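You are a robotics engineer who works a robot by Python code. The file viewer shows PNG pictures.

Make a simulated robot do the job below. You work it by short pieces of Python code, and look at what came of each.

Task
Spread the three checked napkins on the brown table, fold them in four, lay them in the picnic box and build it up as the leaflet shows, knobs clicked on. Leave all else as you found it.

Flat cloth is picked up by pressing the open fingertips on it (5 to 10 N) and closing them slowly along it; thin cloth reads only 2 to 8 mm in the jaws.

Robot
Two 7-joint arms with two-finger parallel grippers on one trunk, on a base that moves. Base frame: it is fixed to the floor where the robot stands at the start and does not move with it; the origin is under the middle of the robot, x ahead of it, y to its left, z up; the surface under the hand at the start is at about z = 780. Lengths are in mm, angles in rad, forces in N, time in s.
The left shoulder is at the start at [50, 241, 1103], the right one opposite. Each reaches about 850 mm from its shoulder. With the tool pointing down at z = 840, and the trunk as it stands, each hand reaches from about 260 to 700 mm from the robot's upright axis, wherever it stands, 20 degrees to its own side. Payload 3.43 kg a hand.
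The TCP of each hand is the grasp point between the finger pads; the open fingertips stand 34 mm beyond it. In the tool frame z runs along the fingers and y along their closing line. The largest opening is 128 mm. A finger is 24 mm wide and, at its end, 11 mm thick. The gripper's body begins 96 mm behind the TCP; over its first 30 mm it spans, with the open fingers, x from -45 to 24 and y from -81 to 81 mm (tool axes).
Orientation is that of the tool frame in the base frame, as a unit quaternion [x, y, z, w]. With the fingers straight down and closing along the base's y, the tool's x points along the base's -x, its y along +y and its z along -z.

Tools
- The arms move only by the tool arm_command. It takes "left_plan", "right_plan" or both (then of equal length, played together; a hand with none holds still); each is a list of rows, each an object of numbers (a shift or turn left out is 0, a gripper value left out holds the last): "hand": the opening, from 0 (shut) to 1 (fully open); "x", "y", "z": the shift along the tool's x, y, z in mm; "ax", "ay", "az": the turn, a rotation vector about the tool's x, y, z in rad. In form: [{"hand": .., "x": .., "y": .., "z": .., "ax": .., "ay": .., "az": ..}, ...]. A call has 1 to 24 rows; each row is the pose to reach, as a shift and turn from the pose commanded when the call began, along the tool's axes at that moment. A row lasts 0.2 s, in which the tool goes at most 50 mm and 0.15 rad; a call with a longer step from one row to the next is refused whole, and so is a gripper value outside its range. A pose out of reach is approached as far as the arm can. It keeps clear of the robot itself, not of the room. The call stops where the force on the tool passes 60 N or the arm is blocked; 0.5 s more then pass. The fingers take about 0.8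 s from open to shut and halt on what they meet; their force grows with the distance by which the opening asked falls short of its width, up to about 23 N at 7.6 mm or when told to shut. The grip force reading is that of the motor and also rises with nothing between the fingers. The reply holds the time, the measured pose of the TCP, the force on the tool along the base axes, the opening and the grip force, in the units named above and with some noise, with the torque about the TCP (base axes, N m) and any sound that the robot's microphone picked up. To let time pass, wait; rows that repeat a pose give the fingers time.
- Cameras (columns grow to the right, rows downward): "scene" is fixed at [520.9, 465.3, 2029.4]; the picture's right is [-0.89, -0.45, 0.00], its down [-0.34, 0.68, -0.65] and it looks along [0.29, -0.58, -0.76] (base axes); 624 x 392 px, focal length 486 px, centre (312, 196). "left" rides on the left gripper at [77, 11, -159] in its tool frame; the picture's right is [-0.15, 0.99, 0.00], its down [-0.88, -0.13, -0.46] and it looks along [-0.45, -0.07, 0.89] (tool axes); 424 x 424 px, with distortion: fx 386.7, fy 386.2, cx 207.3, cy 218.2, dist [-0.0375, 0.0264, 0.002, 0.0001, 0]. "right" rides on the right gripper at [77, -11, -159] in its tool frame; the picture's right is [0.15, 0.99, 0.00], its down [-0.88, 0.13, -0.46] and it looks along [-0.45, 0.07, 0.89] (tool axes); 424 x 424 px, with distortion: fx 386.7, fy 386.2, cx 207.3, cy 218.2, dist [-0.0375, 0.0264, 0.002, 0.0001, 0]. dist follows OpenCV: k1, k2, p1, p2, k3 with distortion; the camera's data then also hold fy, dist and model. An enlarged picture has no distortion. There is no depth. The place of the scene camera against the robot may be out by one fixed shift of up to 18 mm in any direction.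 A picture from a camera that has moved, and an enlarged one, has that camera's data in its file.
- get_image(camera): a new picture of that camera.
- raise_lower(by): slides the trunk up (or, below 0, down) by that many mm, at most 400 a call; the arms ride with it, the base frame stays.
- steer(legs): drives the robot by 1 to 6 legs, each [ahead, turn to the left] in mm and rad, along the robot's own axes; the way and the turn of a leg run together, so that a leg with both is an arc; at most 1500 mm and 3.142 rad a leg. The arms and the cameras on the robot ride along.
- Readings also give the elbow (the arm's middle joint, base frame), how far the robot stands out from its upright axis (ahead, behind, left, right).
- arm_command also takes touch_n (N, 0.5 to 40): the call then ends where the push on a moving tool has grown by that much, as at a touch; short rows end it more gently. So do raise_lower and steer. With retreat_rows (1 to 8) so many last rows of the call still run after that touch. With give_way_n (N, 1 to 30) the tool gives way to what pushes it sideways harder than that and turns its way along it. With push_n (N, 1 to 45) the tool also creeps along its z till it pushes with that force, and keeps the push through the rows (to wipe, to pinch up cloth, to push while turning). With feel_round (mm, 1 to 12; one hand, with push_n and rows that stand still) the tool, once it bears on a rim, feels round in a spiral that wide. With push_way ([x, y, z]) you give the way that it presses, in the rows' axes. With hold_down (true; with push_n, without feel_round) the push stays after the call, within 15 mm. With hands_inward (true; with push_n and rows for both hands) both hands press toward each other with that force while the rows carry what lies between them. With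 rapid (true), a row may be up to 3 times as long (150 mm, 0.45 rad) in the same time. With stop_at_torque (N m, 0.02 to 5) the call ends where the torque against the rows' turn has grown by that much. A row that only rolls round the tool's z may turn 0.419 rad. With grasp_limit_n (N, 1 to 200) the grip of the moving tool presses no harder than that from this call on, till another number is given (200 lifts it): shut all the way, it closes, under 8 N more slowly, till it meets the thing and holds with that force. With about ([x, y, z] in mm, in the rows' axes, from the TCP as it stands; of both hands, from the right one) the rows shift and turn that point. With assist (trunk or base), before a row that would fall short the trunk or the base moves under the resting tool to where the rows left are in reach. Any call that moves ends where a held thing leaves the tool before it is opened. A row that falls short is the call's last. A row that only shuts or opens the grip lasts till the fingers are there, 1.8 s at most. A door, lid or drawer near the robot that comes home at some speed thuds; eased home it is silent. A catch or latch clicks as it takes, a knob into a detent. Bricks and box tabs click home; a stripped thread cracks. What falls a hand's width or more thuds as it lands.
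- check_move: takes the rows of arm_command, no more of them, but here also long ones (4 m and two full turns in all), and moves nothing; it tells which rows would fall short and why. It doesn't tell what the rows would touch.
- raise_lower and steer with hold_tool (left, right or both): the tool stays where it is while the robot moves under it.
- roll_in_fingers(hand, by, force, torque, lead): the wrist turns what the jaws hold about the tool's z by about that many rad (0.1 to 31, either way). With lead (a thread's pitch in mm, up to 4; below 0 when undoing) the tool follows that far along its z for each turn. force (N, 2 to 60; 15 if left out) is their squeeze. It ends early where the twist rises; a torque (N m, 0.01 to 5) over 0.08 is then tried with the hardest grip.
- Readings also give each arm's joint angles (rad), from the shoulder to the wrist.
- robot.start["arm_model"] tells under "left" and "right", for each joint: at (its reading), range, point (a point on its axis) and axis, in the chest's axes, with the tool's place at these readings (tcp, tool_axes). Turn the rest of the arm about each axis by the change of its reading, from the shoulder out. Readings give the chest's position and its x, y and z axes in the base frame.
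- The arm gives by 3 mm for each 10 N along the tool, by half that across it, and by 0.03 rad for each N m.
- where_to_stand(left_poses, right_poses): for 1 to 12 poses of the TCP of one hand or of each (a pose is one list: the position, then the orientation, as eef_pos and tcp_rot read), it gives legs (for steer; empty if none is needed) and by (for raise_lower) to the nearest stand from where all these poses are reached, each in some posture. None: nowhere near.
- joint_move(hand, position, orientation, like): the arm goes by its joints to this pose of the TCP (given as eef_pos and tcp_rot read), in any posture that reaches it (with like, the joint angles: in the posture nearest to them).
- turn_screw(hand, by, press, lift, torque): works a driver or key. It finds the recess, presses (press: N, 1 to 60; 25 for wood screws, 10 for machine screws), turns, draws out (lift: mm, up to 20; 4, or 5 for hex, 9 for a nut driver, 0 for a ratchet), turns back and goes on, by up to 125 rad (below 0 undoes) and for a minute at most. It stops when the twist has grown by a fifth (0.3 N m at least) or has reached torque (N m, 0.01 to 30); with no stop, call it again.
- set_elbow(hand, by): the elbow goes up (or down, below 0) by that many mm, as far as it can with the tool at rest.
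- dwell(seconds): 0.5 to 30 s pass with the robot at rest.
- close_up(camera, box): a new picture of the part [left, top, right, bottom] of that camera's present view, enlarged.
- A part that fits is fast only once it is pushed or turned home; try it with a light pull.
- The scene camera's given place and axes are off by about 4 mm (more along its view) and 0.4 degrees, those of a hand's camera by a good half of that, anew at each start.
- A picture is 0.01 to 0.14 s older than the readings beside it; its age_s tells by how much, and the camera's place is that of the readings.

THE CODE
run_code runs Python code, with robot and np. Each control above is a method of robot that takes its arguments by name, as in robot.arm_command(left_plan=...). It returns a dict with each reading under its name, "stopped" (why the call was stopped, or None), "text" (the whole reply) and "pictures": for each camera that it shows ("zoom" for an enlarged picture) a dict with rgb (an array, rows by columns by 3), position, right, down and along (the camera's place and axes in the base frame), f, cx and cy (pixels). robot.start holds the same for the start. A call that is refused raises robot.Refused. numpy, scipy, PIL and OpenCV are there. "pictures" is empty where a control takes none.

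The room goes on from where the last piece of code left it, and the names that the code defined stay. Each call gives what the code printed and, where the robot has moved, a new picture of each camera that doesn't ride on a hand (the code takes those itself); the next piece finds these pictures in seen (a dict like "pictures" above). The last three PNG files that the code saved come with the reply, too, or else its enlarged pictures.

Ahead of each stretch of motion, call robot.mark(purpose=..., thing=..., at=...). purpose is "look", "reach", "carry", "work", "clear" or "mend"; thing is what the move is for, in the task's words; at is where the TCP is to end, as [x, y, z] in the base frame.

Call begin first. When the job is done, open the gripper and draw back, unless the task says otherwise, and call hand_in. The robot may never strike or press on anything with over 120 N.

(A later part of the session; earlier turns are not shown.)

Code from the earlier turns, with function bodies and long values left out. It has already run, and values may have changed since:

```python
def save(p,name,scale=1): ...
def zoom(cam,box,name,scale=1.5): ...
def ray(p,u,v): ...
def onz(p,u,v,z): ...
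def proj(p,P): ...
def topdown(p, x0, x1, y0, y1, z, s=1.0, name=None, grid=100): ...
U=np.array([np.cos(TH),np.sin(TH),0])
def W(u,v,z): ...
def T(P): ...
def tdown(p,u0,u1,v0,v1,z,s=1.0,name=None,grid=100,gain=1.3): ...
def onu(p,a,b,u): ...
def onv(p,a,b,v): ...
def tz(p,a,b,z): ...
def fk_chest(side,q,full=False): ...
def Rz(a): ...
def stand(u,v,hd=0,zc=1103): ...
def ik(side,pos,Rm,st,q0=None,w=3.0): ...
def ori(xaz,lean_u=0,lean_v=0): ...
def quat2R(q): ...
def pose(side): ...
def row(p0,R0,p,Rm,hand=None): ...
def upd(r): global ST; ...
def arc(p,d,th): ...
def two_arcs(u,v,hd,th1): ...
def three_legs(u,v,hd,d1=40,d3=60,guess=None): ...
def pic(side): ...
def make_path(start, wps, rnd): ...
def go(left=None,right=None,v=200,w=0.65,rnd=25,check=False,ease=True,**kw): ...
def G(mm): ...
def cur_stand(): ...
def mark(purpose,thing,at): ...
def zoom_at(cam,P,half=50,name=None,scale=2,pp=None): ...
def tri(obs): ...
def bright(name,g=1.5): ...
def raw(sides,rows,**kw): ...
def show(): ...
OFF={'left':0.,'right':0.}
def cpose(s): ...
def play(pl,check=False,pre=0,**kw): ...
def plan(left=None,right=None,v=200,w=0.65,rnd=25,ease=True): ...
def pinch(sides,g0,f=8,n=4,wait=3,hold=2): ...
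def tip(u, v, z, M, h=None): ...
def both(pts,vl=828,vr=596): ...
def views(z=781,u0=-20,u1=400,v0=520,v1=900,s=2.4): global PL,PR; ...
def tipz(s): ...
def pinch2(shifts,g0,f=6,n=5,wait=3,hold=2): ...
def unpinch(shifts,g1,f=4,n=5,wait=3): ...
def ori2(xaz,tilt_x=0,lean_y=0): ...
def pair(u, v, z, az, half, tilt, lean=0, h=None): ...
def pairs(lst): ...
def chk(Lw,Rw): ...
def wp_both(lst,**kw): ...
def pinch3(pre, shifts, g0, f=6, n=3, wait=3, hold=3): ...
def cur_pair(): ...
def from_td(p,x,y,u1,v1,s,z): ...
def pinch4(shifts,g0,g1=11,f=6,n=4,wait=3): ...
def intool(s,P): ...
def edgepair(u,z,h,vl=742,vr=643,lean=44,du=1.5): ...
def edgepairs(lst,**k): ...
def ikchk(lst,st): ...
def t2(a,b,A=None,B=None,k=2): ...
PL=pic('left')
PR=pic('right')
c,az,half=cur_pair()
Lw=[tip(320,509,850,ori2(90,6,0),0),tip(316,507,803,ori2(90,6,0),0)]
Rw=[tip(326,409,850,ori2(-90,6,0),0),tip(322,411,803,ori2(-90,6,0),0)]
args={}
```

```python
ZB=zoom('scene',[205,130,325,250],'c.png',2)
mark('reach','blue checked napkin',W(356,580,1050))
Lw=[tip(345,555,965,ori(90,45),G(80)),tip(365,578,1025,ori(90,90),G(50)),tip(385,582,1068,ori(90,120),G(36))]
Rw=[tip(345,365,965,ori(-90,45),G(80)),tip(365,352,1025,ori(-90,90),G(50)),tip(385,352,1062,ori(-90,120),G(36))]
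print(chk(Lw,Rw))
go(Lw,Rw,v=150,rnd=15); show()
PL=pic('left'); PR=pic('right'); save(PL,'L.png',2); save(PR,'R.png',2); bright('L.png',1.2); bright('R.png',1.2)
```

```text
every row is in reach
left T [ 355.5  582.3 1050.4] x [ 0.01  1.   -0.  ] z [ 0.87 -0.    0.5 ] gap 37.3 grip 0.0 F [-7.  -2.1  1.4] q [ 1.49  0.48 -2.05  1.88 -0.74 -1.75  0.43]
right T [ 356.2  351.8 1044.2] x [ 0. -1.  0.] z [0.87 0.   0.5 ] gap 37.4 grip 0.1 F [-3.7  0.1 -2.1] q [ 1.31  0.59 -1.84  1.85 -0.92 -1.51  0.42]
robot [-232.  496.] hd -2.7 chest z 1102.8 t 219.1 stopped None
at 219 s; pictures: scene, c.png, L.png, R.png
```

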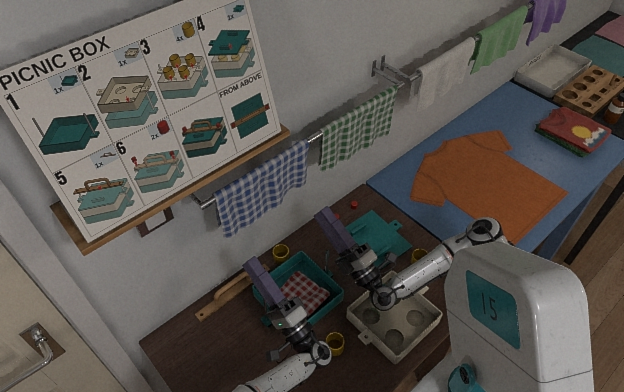

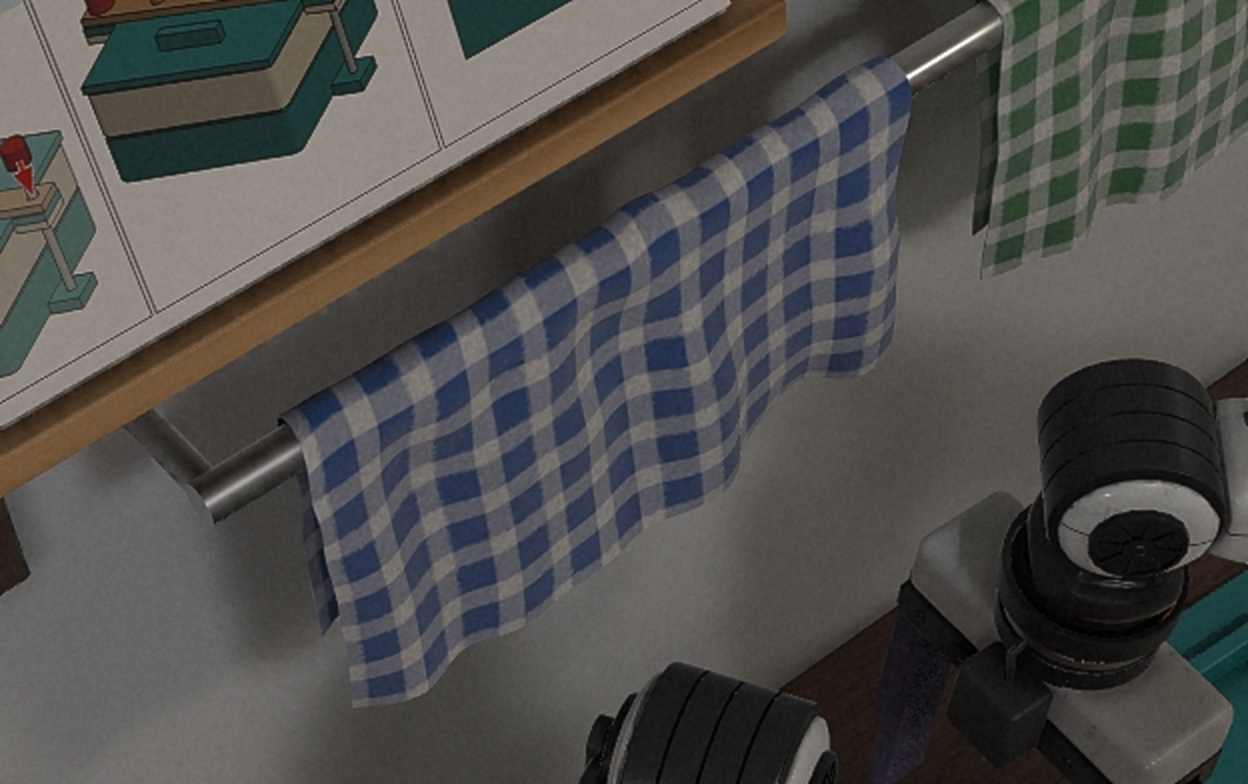

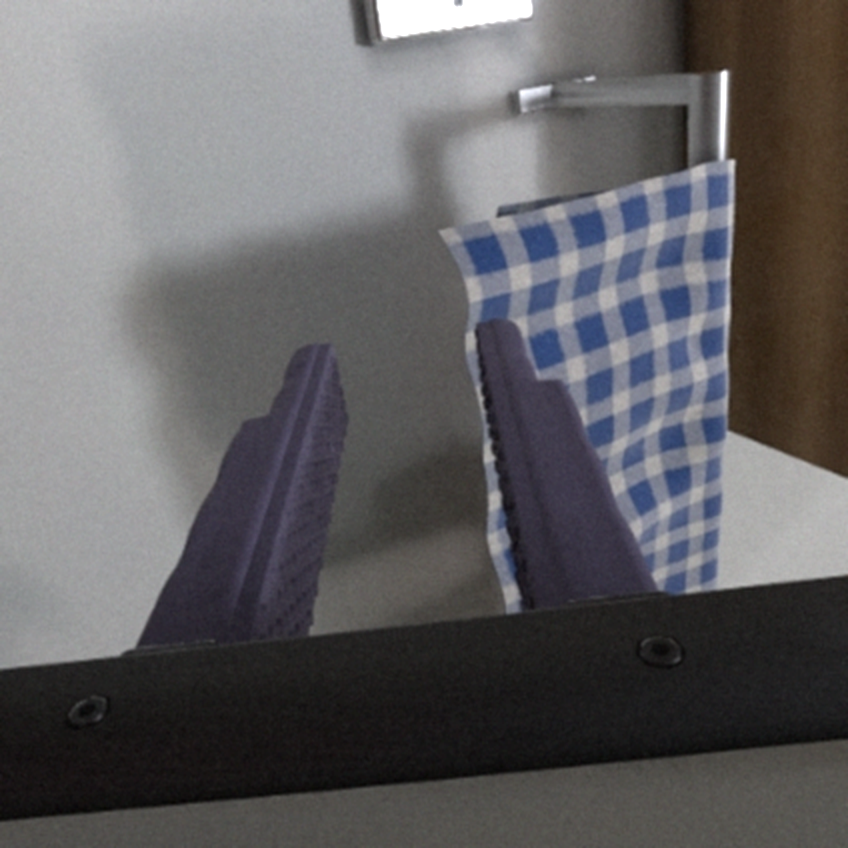

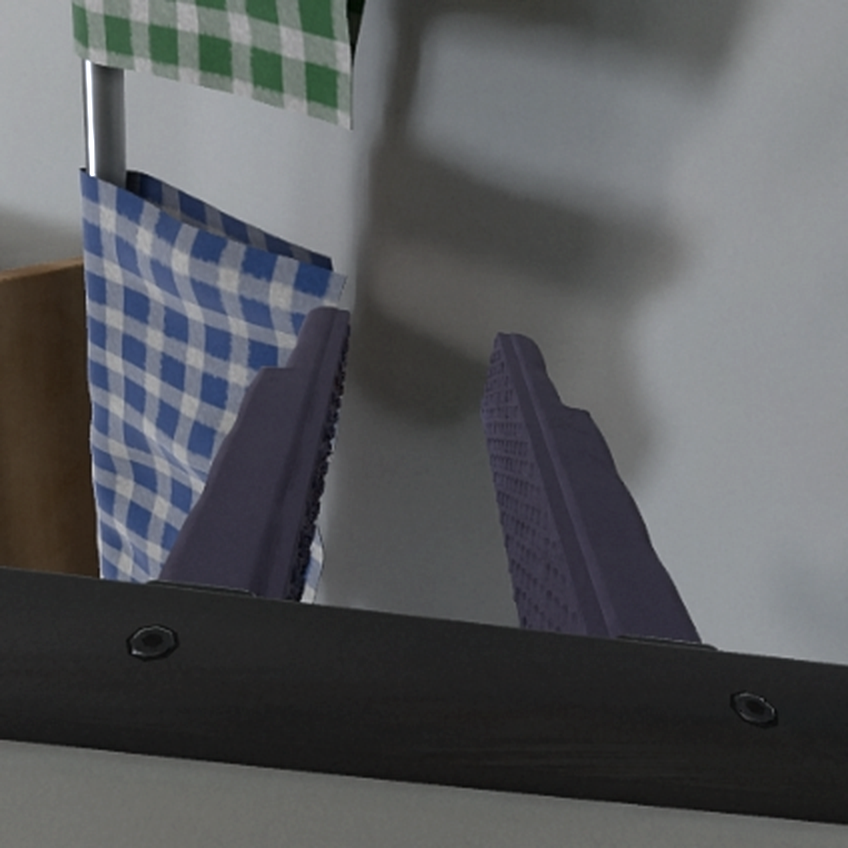

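```python
zl=zoom('left',[190,70,300,180],'a.png',2.2); zr=zoom('right',[110,80,220,190],'b.png',2.2)
ZBr=zoom('scene',[275,160,325,200],'c.png',2); bright('c.png',1.3)
print('front LL',tri([(PL,440/2,231/2),(ZB,352/2,707/2)]))
print('back LL',tri([(PL,499/2,207/2),(ZB,322/2,637/2)]))
print('green front LL',tri([(PR,352/2,129/2),(ZB,981/2,278/2)]))
print('top L',tri([(PL,735/2,160/2),(ZB,292/2,418/2)]))
```

```text
front LL (array([ 444.59,  600.86, 1114.35]), [0.7, 0.7])
back LL (array([ 454.34,  601.21, 1146.16]), [0.8, 0.8])
green front LL (array([ 441.1 ,  303.05, 1125.93]), [0.2, 0.2])
top L (array([ 447.59,  596.4 , 1264.47]), [1.0, 1.0])
at 219 s; pictures: a.png, b.png, c.png
```

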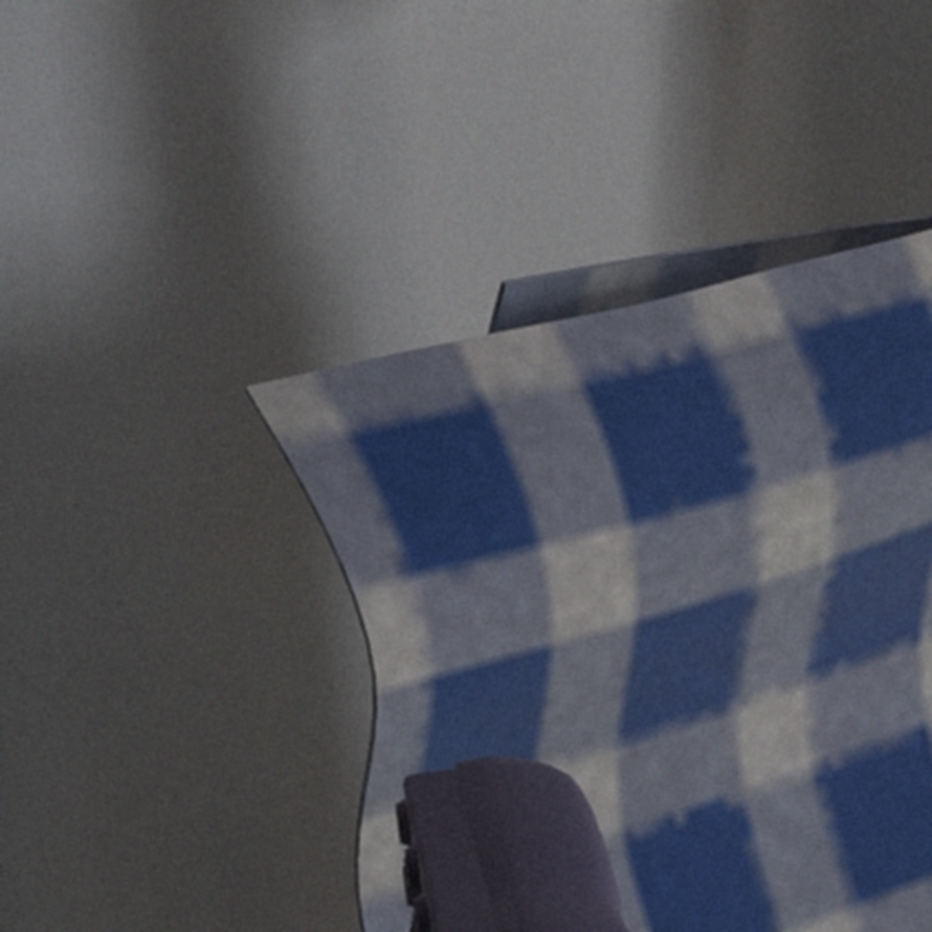

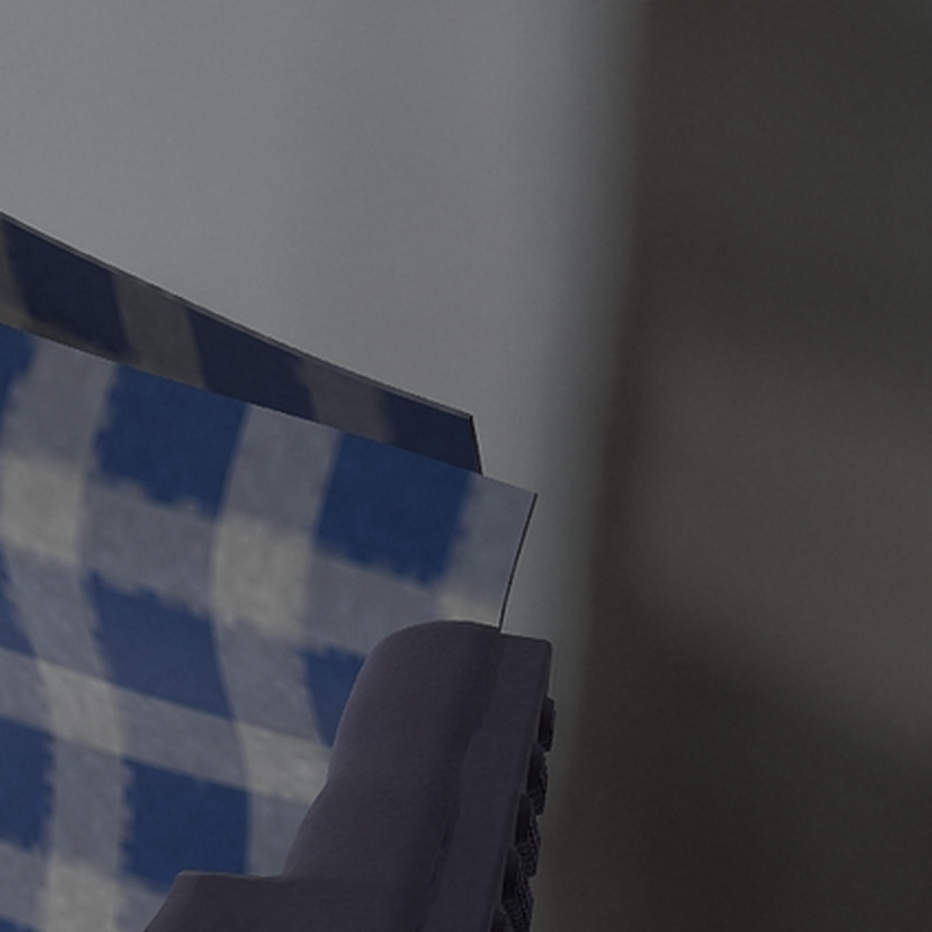

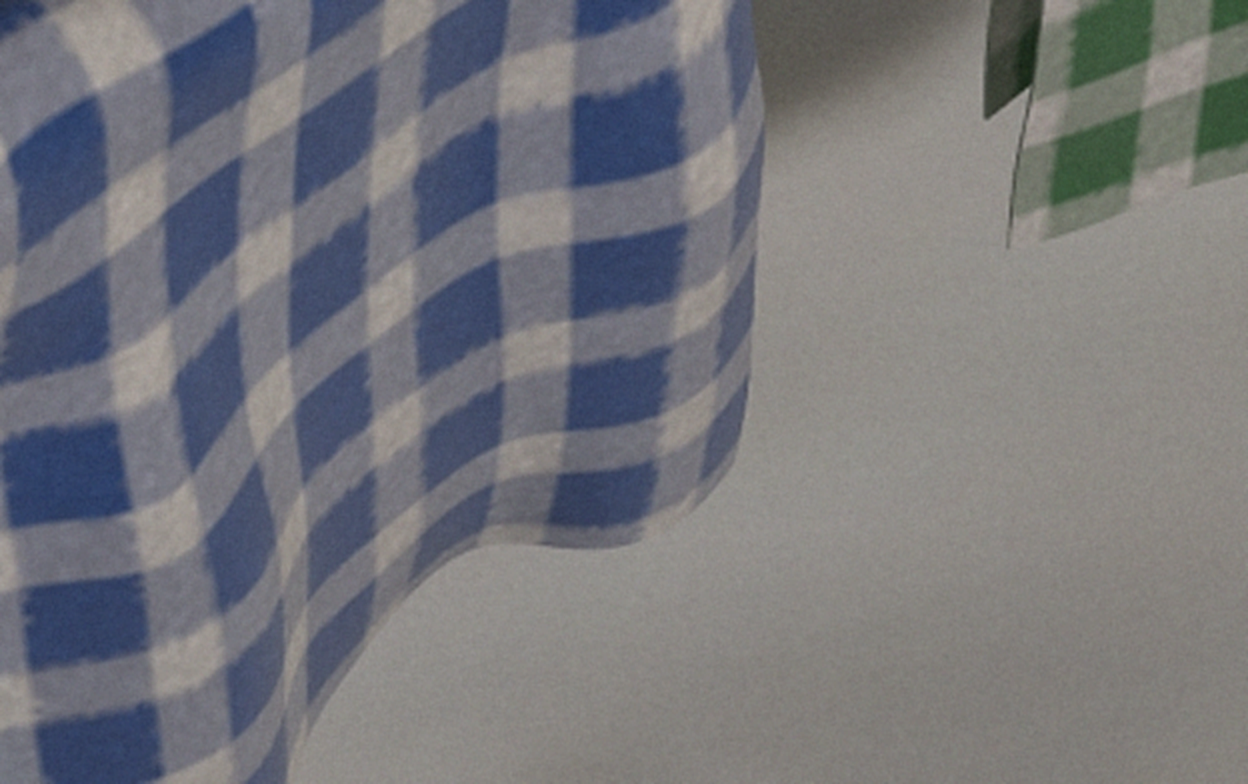

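```python
print('front LR',tri([(zr,537/2.2,493/2.2),(ZBr,735/2,463/2)]))
print('white sq R',tri([(zr,262/2.2,565/2.2),(ZBr,690/2,425/2)]))
for z in (1115,1125,1135,1146): print('back LR',tz(zr,472/2.2,415/2.2,z),' front',tz(zr,537/2.2,493/2.2,z))
print('L white1',tri([(zl,590/2.2,585/2.2),(ZB,413/2,657/2)]))
for s in('left','right'): print(T(pic(s)['position']))
```

```text
front LR (array([ 439.89,  351.96, 1120.97]), [0.2, 0.2])
white sq R (array([ 433.25,  364.3 , 1143.73]), [0.7, 0.7])
back LR [ 420.38  341.07 1115.  ]  front [ 430.78  349.04 1115.  ]
back LR [ 435.15  345.77 1125.  ]  front [ 446.29  354.31 1125.  ]
back LR [ 449.91  350.47 1135.  ]  front [ 461.8   359.57 1135.  ]
back LR [ 466.16  355.64 1146.  ]  front [ 478.85  365.37 1146.  ]
L white1 (array([ 432.31,  580.12, 1137.25]), [0.4, 0.4])
[212.34 659.82 981.1 ]
[212.31 274.84 974.1 ]
at 219 s; pictures: none, as the robot has not moved
```

```python
LEAN=120; nn=np.array([-np.sin(np.radians(LEAN-90)),np.cos(np.radians(LEAN-90))]); zz=np.array([nn[1],-nn[0]])
def flap(side,E,v,g,back=0,low=0,lean=LEAN):
    C=np.array(E,float)+nn*(g/2-low)-zz*back
    return tip(C[0],v,C[1],ori(90 if side=='left' else -90,lean),G(g))
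EL,ER=(455,1123),(453,1130); vL,vR=587,365
mark('reach','blue checked napkin',W(413,587,1128))
Lw=[flap('left',EL,vL,54,45,8),flap('left',EL,vL,54,4,7),flap('left',EL,vL,54,0,0)]
Rw=[flap('right',ER,vR,54,45,8),flap('right',ER,vR,54,4,7),flap('right',ER,vR,54,0,0)]
print(chk(Lw,Rw))
go(Lw,Rw,v=[80,60,25],rnd=3); show()
zl=zoom('left',[130,100,280,250],'a.png',2.2); zr=zoom('right',[135,100,285,250],'b.png',2.2); ZB2=zoom('scene',[205,130,325,250],'c.png',2)
```

```text
every row is in reach
left T [ 412.5  586.8 1130. ] x [-0.  1. -0.] z [0.87 0.   0.5 ] gap 53.8 grip 0.1 F [-6.5 -2.2  1.2] q [ 1.63  0.51 -1.93  1.78 -0.59 -1.53  0.42]
right T [ 410.6  364.8 1136.5] x [ 0. -1.  0.] z [0.87 0.   0.5 ] gap 53.5 grip 0.1 F [-2.6 -1.3  0.3] q [ 1.47  0.54 -1.72  1.75 -0.72 -1.33  0.36]
robot [-232.  496.] hd -2.7 chest z 1104.0 t 221.7 stopped None
at 222 s; pictures: scene, a.png, b.png, c.png
```

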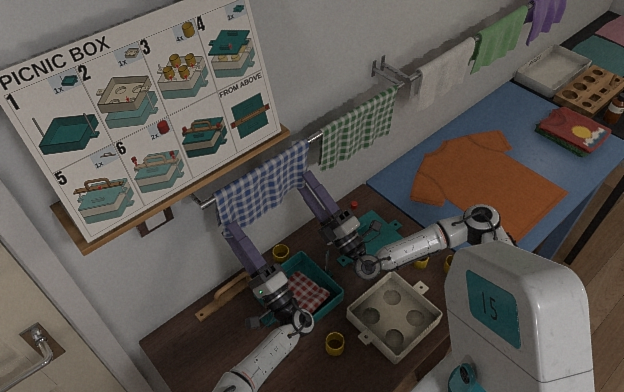

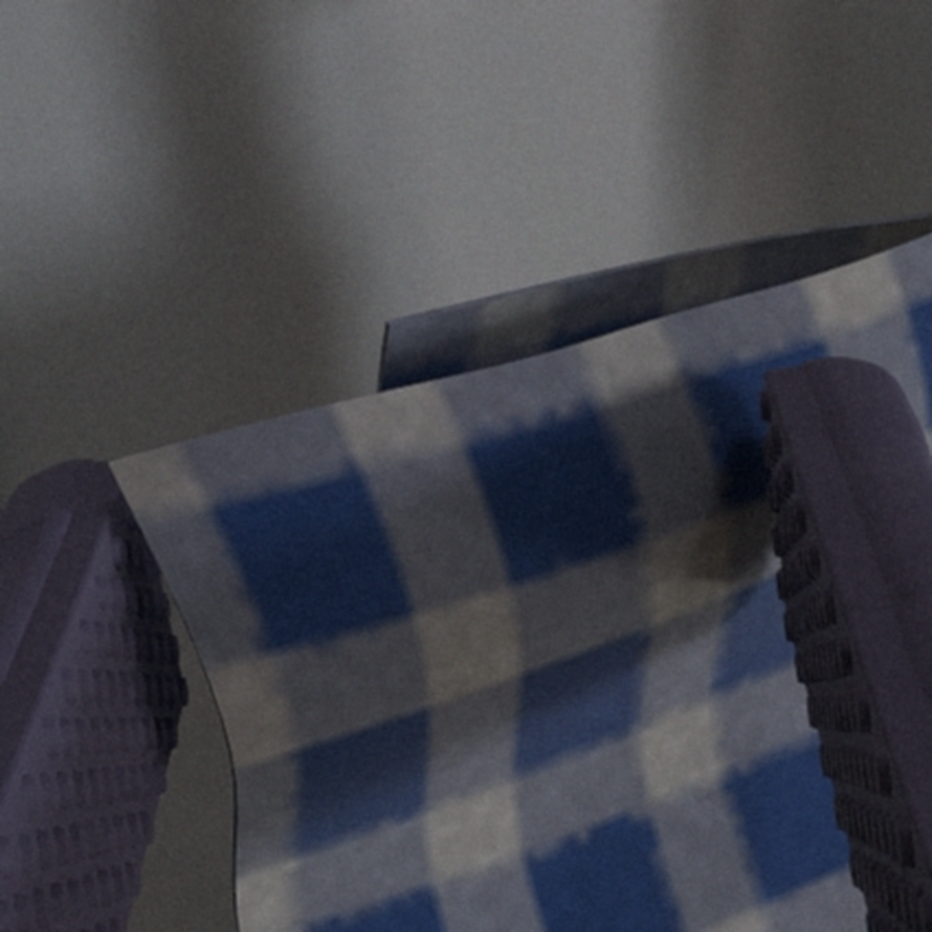

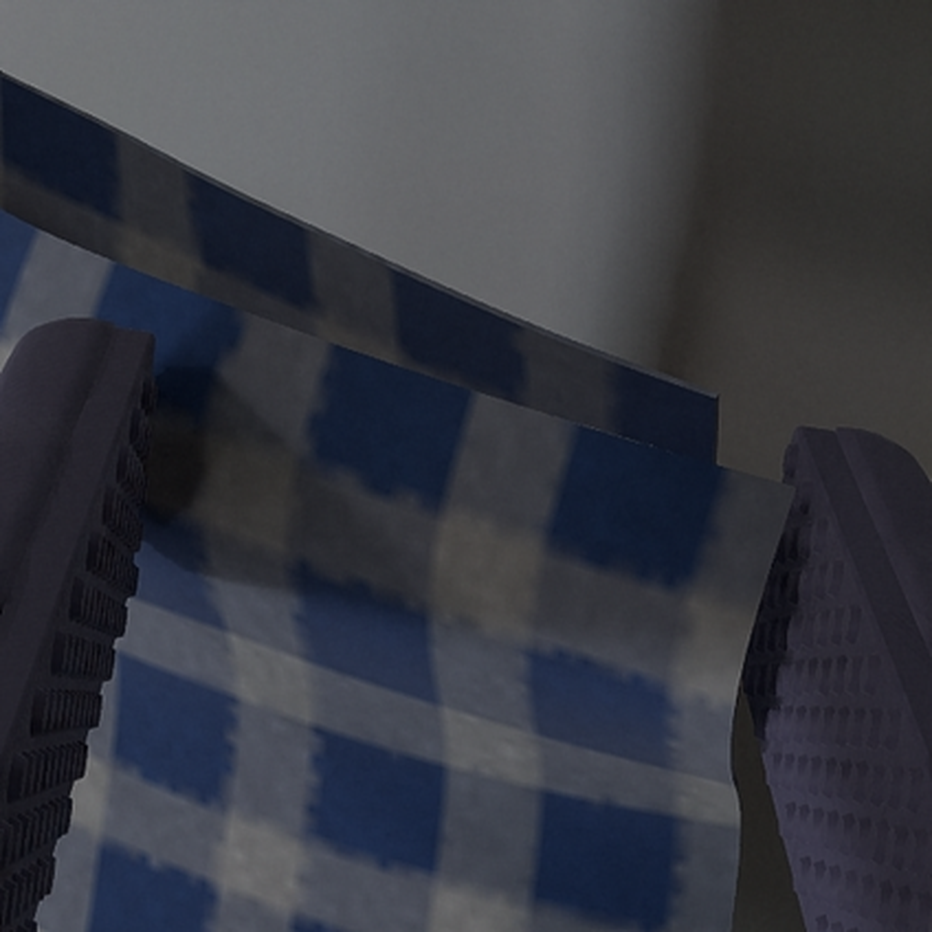

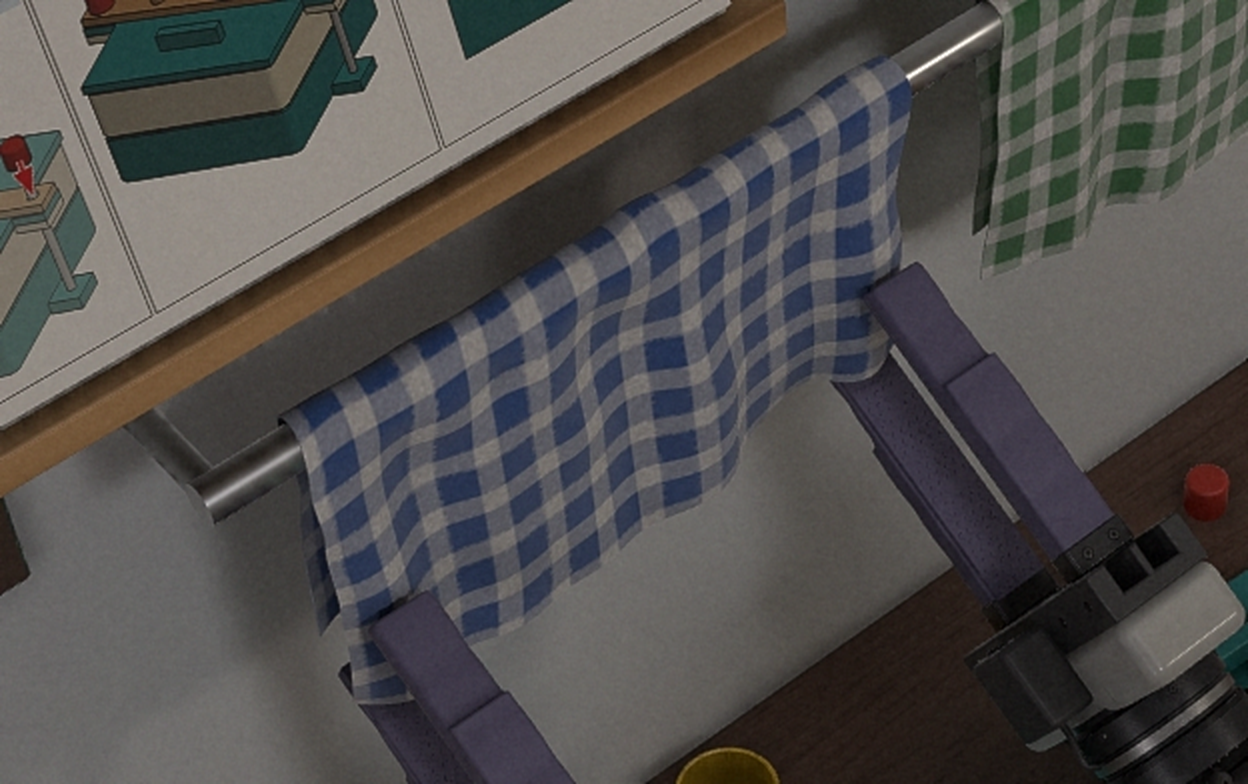

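```python
print('back LR',tri([(PR,331/2,258/2),(zr,718/2.2,395/2.2)]))
mark('work','blue checked napkin',W(425,587,1106))
go([flap('left',EL,vL,12,0,0)],[flap('right',ER,vR,12,0,0)],v=22)
r=go([flap('left',EL,vL,0,0,-2)],[flap('right',ER,vR,0,0,-2)],v=22,ease=False)
r=raw(['left','right'],[{'hand':0.0}]); show()
zl=zoom('left',[130,100,280,250],'a.png',2.2); zr=zoom('right',[135,100,285,250],'b.png',2.2); ZB2=zoom('scene',[205,130,325,250],'c.png',2)
```

```text
back LR (array([ 450.78,  350.86, 1135.5 ]), [0.2, 0.2])
left T [ 424.6  587.3 1107.7] x [-0.  1. -0.] z [0.87 0.   0.5 ] gap 1.8 grip 22.7 F [-5.9 -1.   3. ] q [ 1.58  0.48 -1.94  1.71 -0.63 -1.52  0.46]
right T [ 422.6  365.1 1114.4] x [-0.01 -1.    0.  ] z [ 0.86 -0.01  0.5 ] gap 1.8 grip 22.4 F [-3.1 -0.6 -1.6] q [ 1.43  0.5  -1.72  1.67 -0.77 -1.33  0.4 ]
robot [-232.  496.] hd -2.7 chest z 1104.0 t 225.4 stopped None
at 225 s; pictures: scene, a.png, b.png, c.png
```

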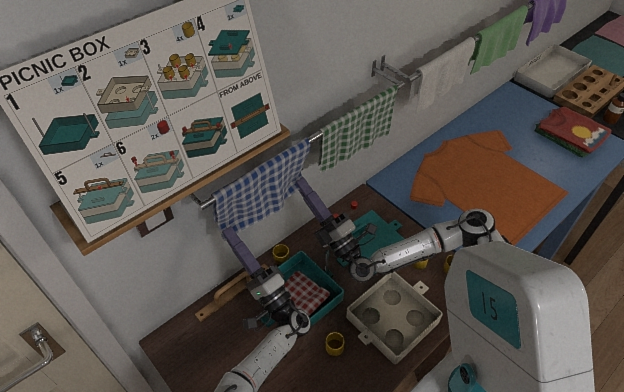

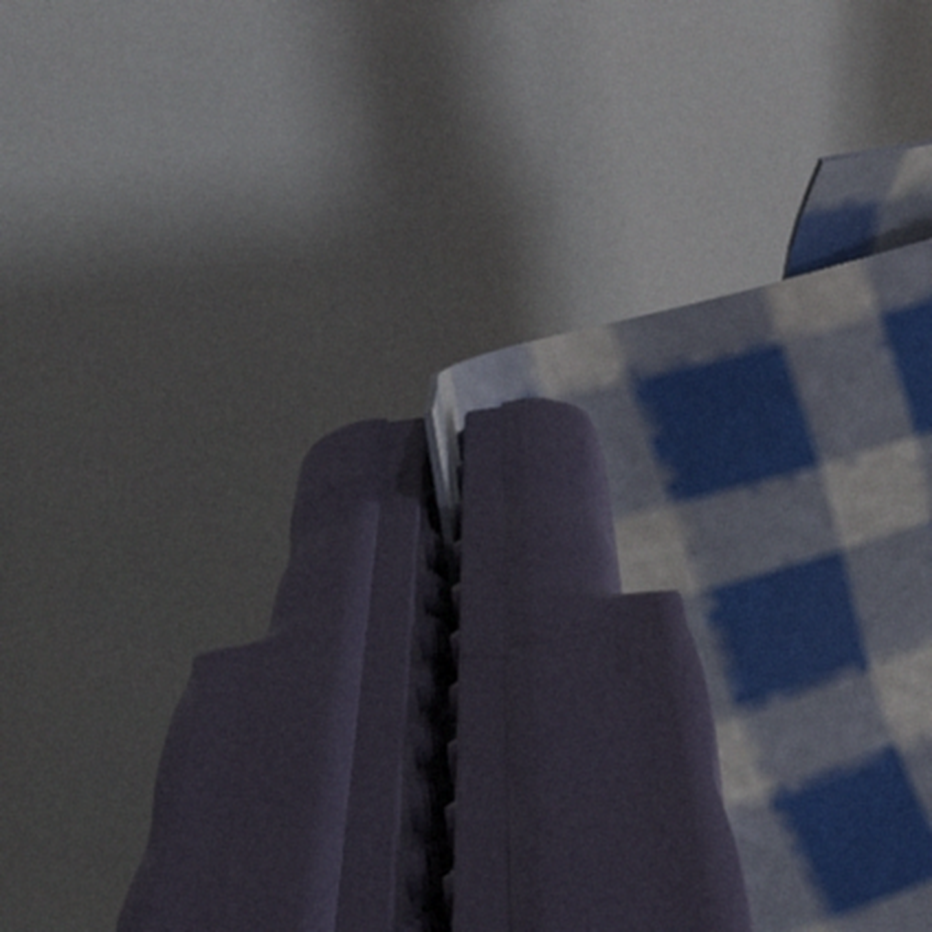

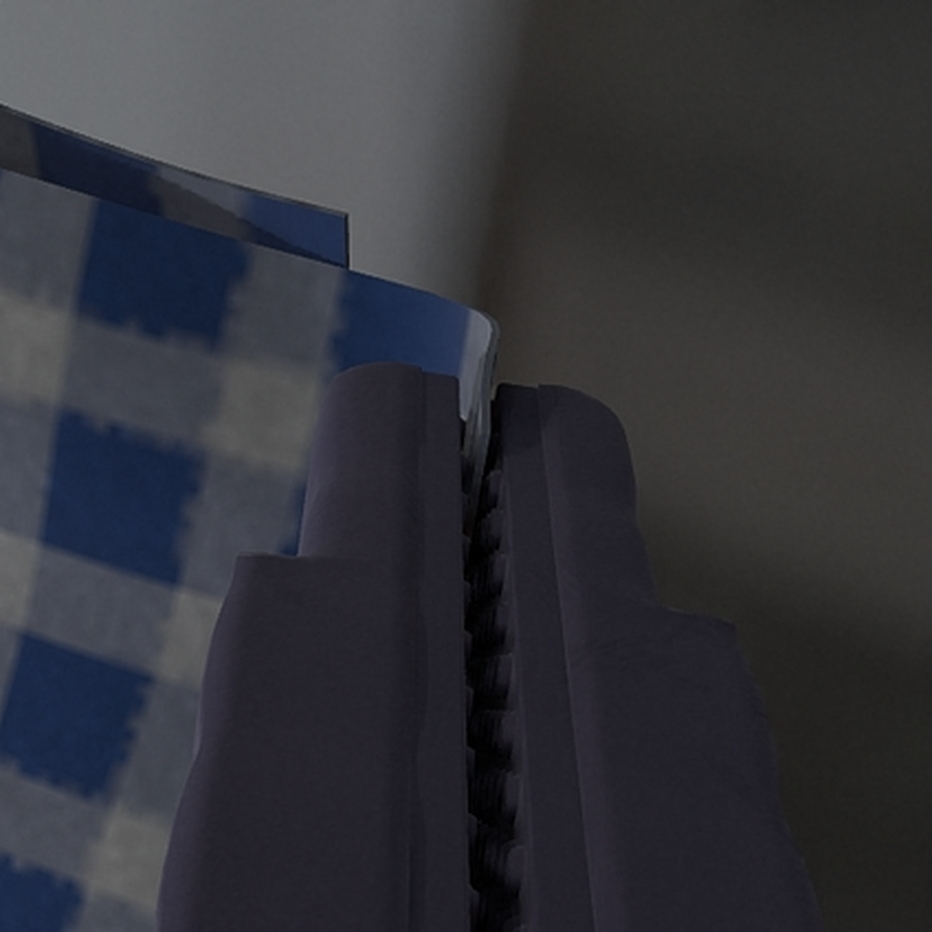

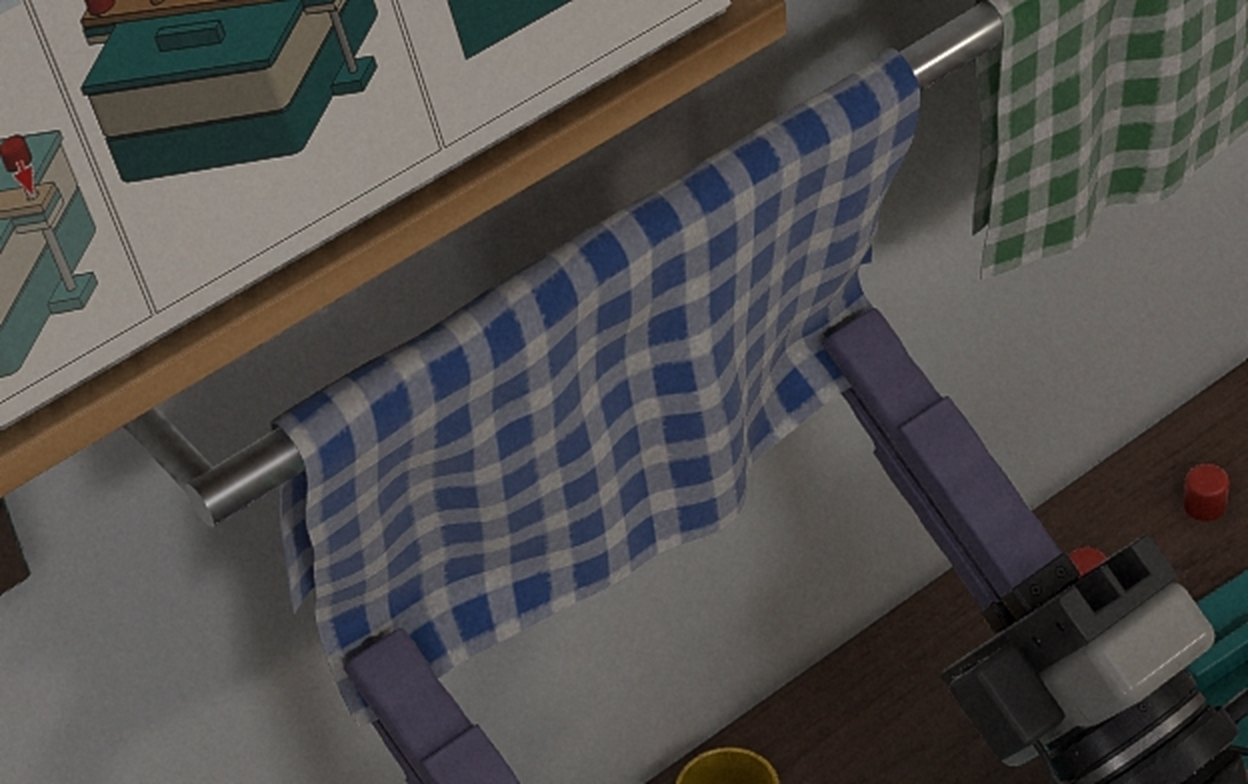

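```python
mark('carry','blue checked napkin',W(130,592,1200))
Lw=[tip(425,589,1145,ori(90,110),0),tip(370,591,1180,ori(90,90)),tip(325,592,1190,ori(90,70))]
Rw=[tip(425,363,1148,ori(-90,110),0),tip(370,361,1180,ori(-90,90)),tip(325,360,1190,ori(-90,70))]
print(chk(Lw,Rw))
go(Lw,Rw,v=110,rnd=15); show()
zoom('scene',[180,110,420,300],'a.png',2)
r=upd(robot.steer(legs=[[-175.,0.]])); show()
zoom('scene',[200,170,480,392],'b.png',2)
PL=pic('left'); save(PL,'L.png',2)
```

```text
every row is in reach
left T [ 292.6  590.8 1201.8] x [0. 1. 0.] z [ 0.94  0.   -0.34] gap 1.8 grip 22.9 F [-2.8 -2.2  1.4] q [ 2.04  0.61 -1.4   2.12  0.9  -1.69 -0.13]
right T [ 292.9  359.2 1202.8] x [ 0. -1. -0.] z [ 0.94  0.   -0.34] gap 1.8 grip 23.7 F [-2.2 -0.9 -2.3] q [ 1.92  0.64 -1.28  2.11  0.86 -1.63 -0.26]
robot [-232.  496.] hd -2.7 chest z 1102.5 t 228.0 stopped None
left T [ 117.7  598.  1201.7] x [0.01 1.   0.  ] z [ 0.94 -0.   -0.34] gap 1.8 grip 23.3 F [-4.3 -3.   2.2] q [ 2.04  0.62 -1.4   2.12  0.9  -1.69 -0.13]
right T [ 117.3  366.  1202.5] x [-0. -1. -0.] z [ 0.94 -0.   -0.34] gap 1.8 grip 23.3 F [-2.6 -1.6 -2.6] q [ 1.92  0.64 -1.28  2.1   0.86 -1.63 -0.26]
robot [-408.  504.] hd -2.8 chest z 1102.5 t 230.2 stopped None
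at 231 s; pictures: scene, a.png, b.png, L.png
```

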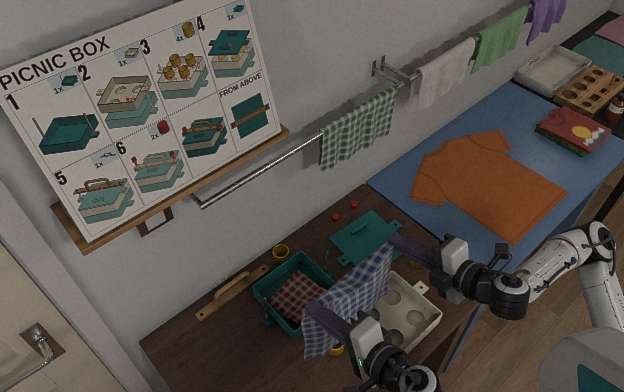

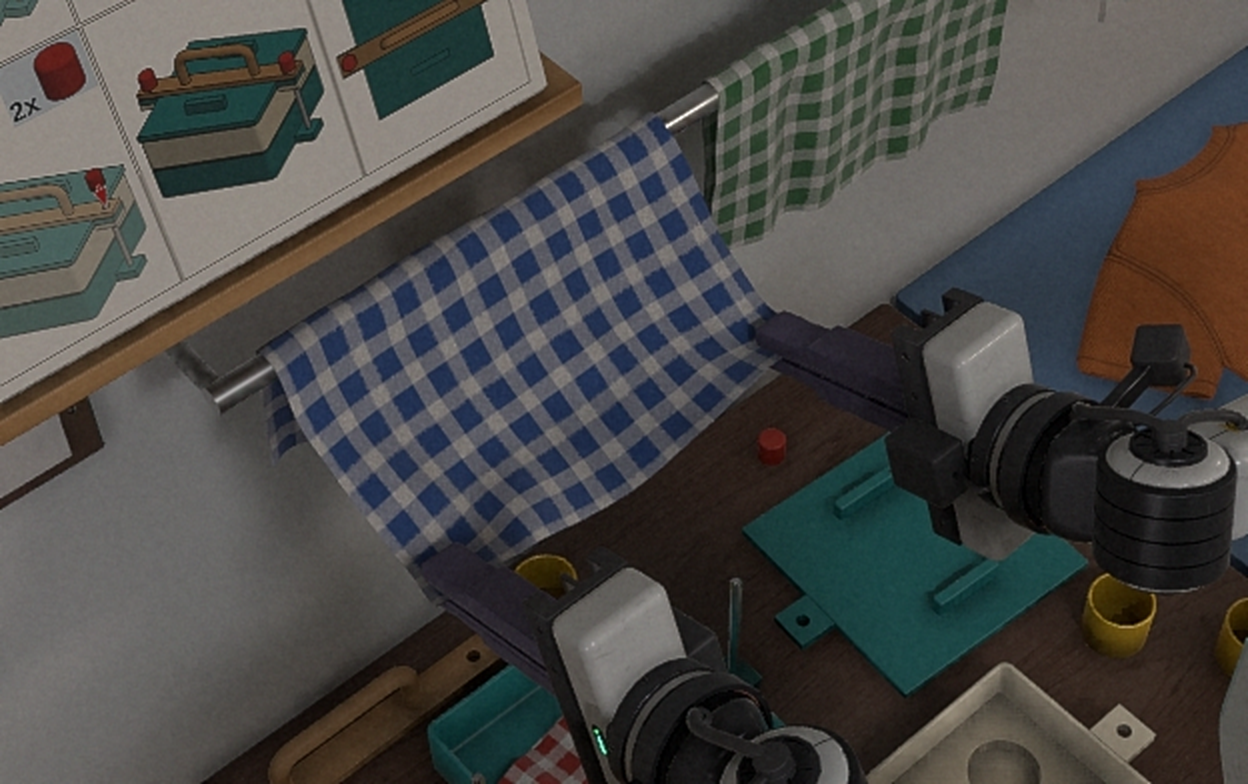

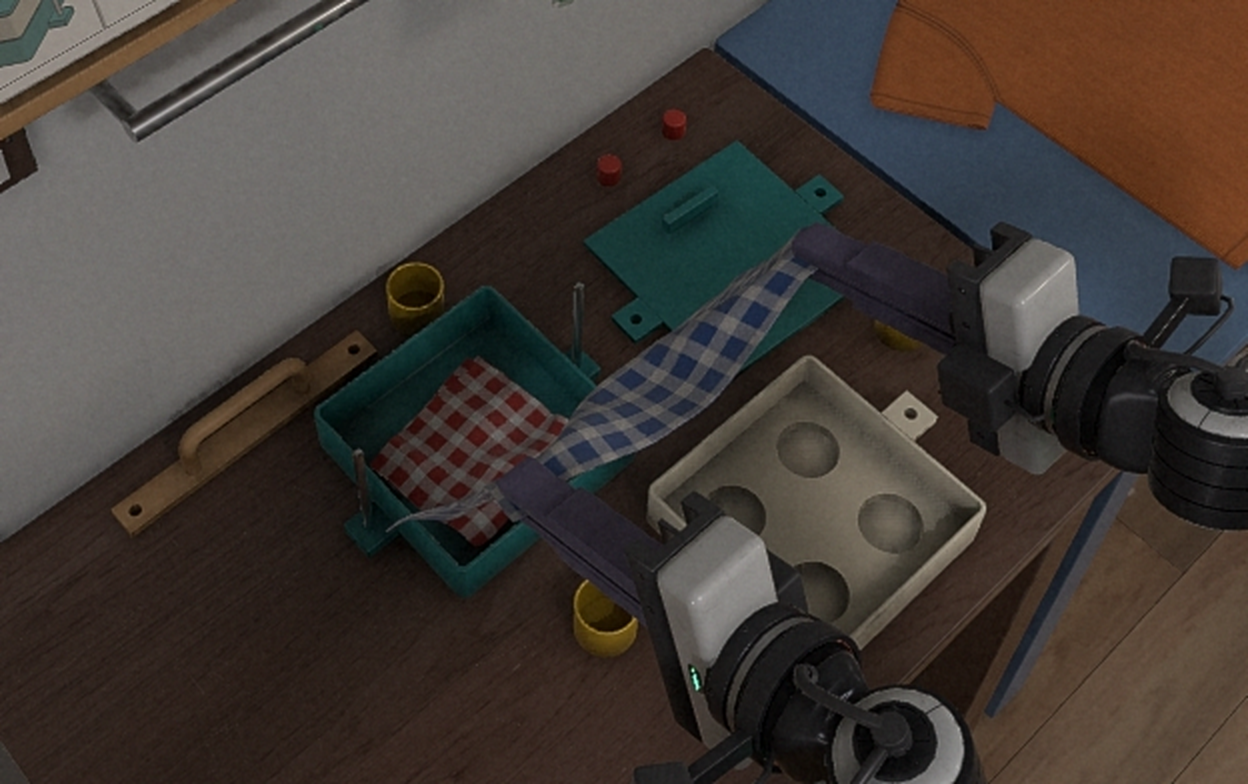

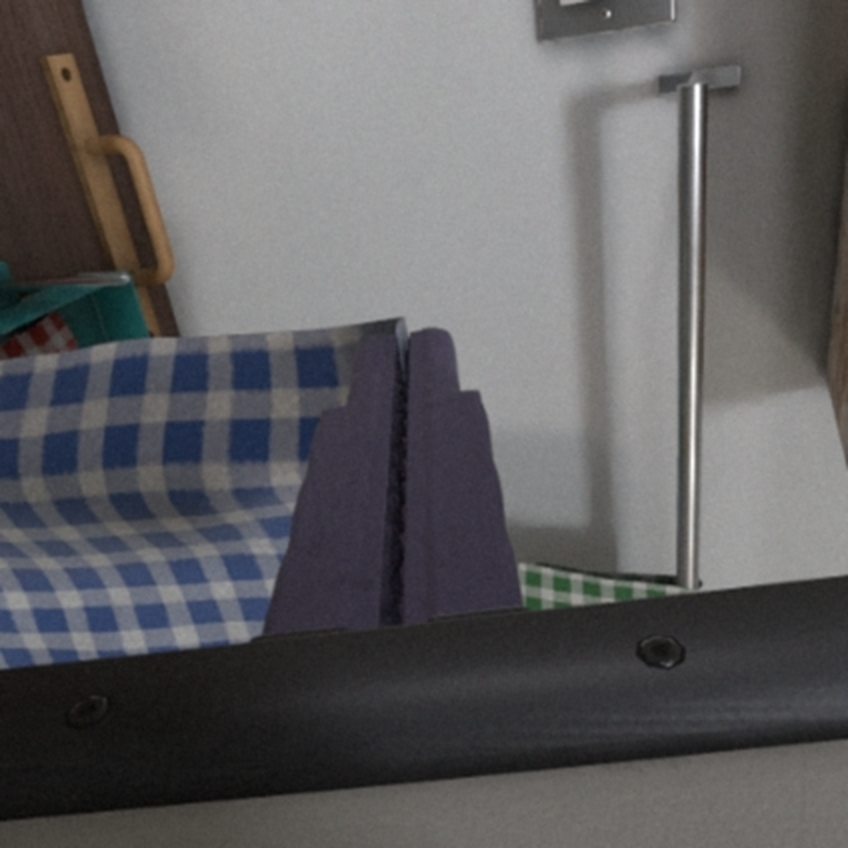

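```python
legs=three_legs(-400,705,0,d1=-40,d3=10,guess=[1.4,200]); print(legs)
mark('carry','blue checked napkin',W(125,821,1200))
r=upd(robot.steer(legs=legs)); show(); print(cur_pair())
zs=zoom('scene',[150,250,400,392],'b.png',2)
PL=pic('left'); PR=pic('right'); save(PL,'L.png',2); save(PR,'R.png',2)
```

```text
[[-40.0, 1.4894634747470774], [219.83513447891556, 0.0], [10.0, -1.4399826176658865]]
left T [ 118.4  813.6 1201.6] x [-0.03  1.    0.  ] z [ 0.94  0.03 -0.34] gap 1.8 grip 22.9 F [-6.4 -1.9  3. ] q [ 2.04  0.62 -1.39  2.12  0.9  -1.69 -0.13]
right T [ 126.4  581.5 1202.2] x [ 0.03 -1.    0.  ] z [ 0.94  0.03 -0.35] gap 1.8 grip 22.8 F [-2.6 -2.3 -4.4] q [ 1.91  0.63 -1.27  2.1   0.86 -1.63 -0.26]
robot [-400.  704.] hd -1.1 chest z 1102.5 t 240.1 stopped None
(array([ 154.32,  698.47, 1190.22]), np.float64(91.96164399453916), np.float64(116.06815308319061))
at 241 s; pictures: scene, b.png, L.png, R.png
```

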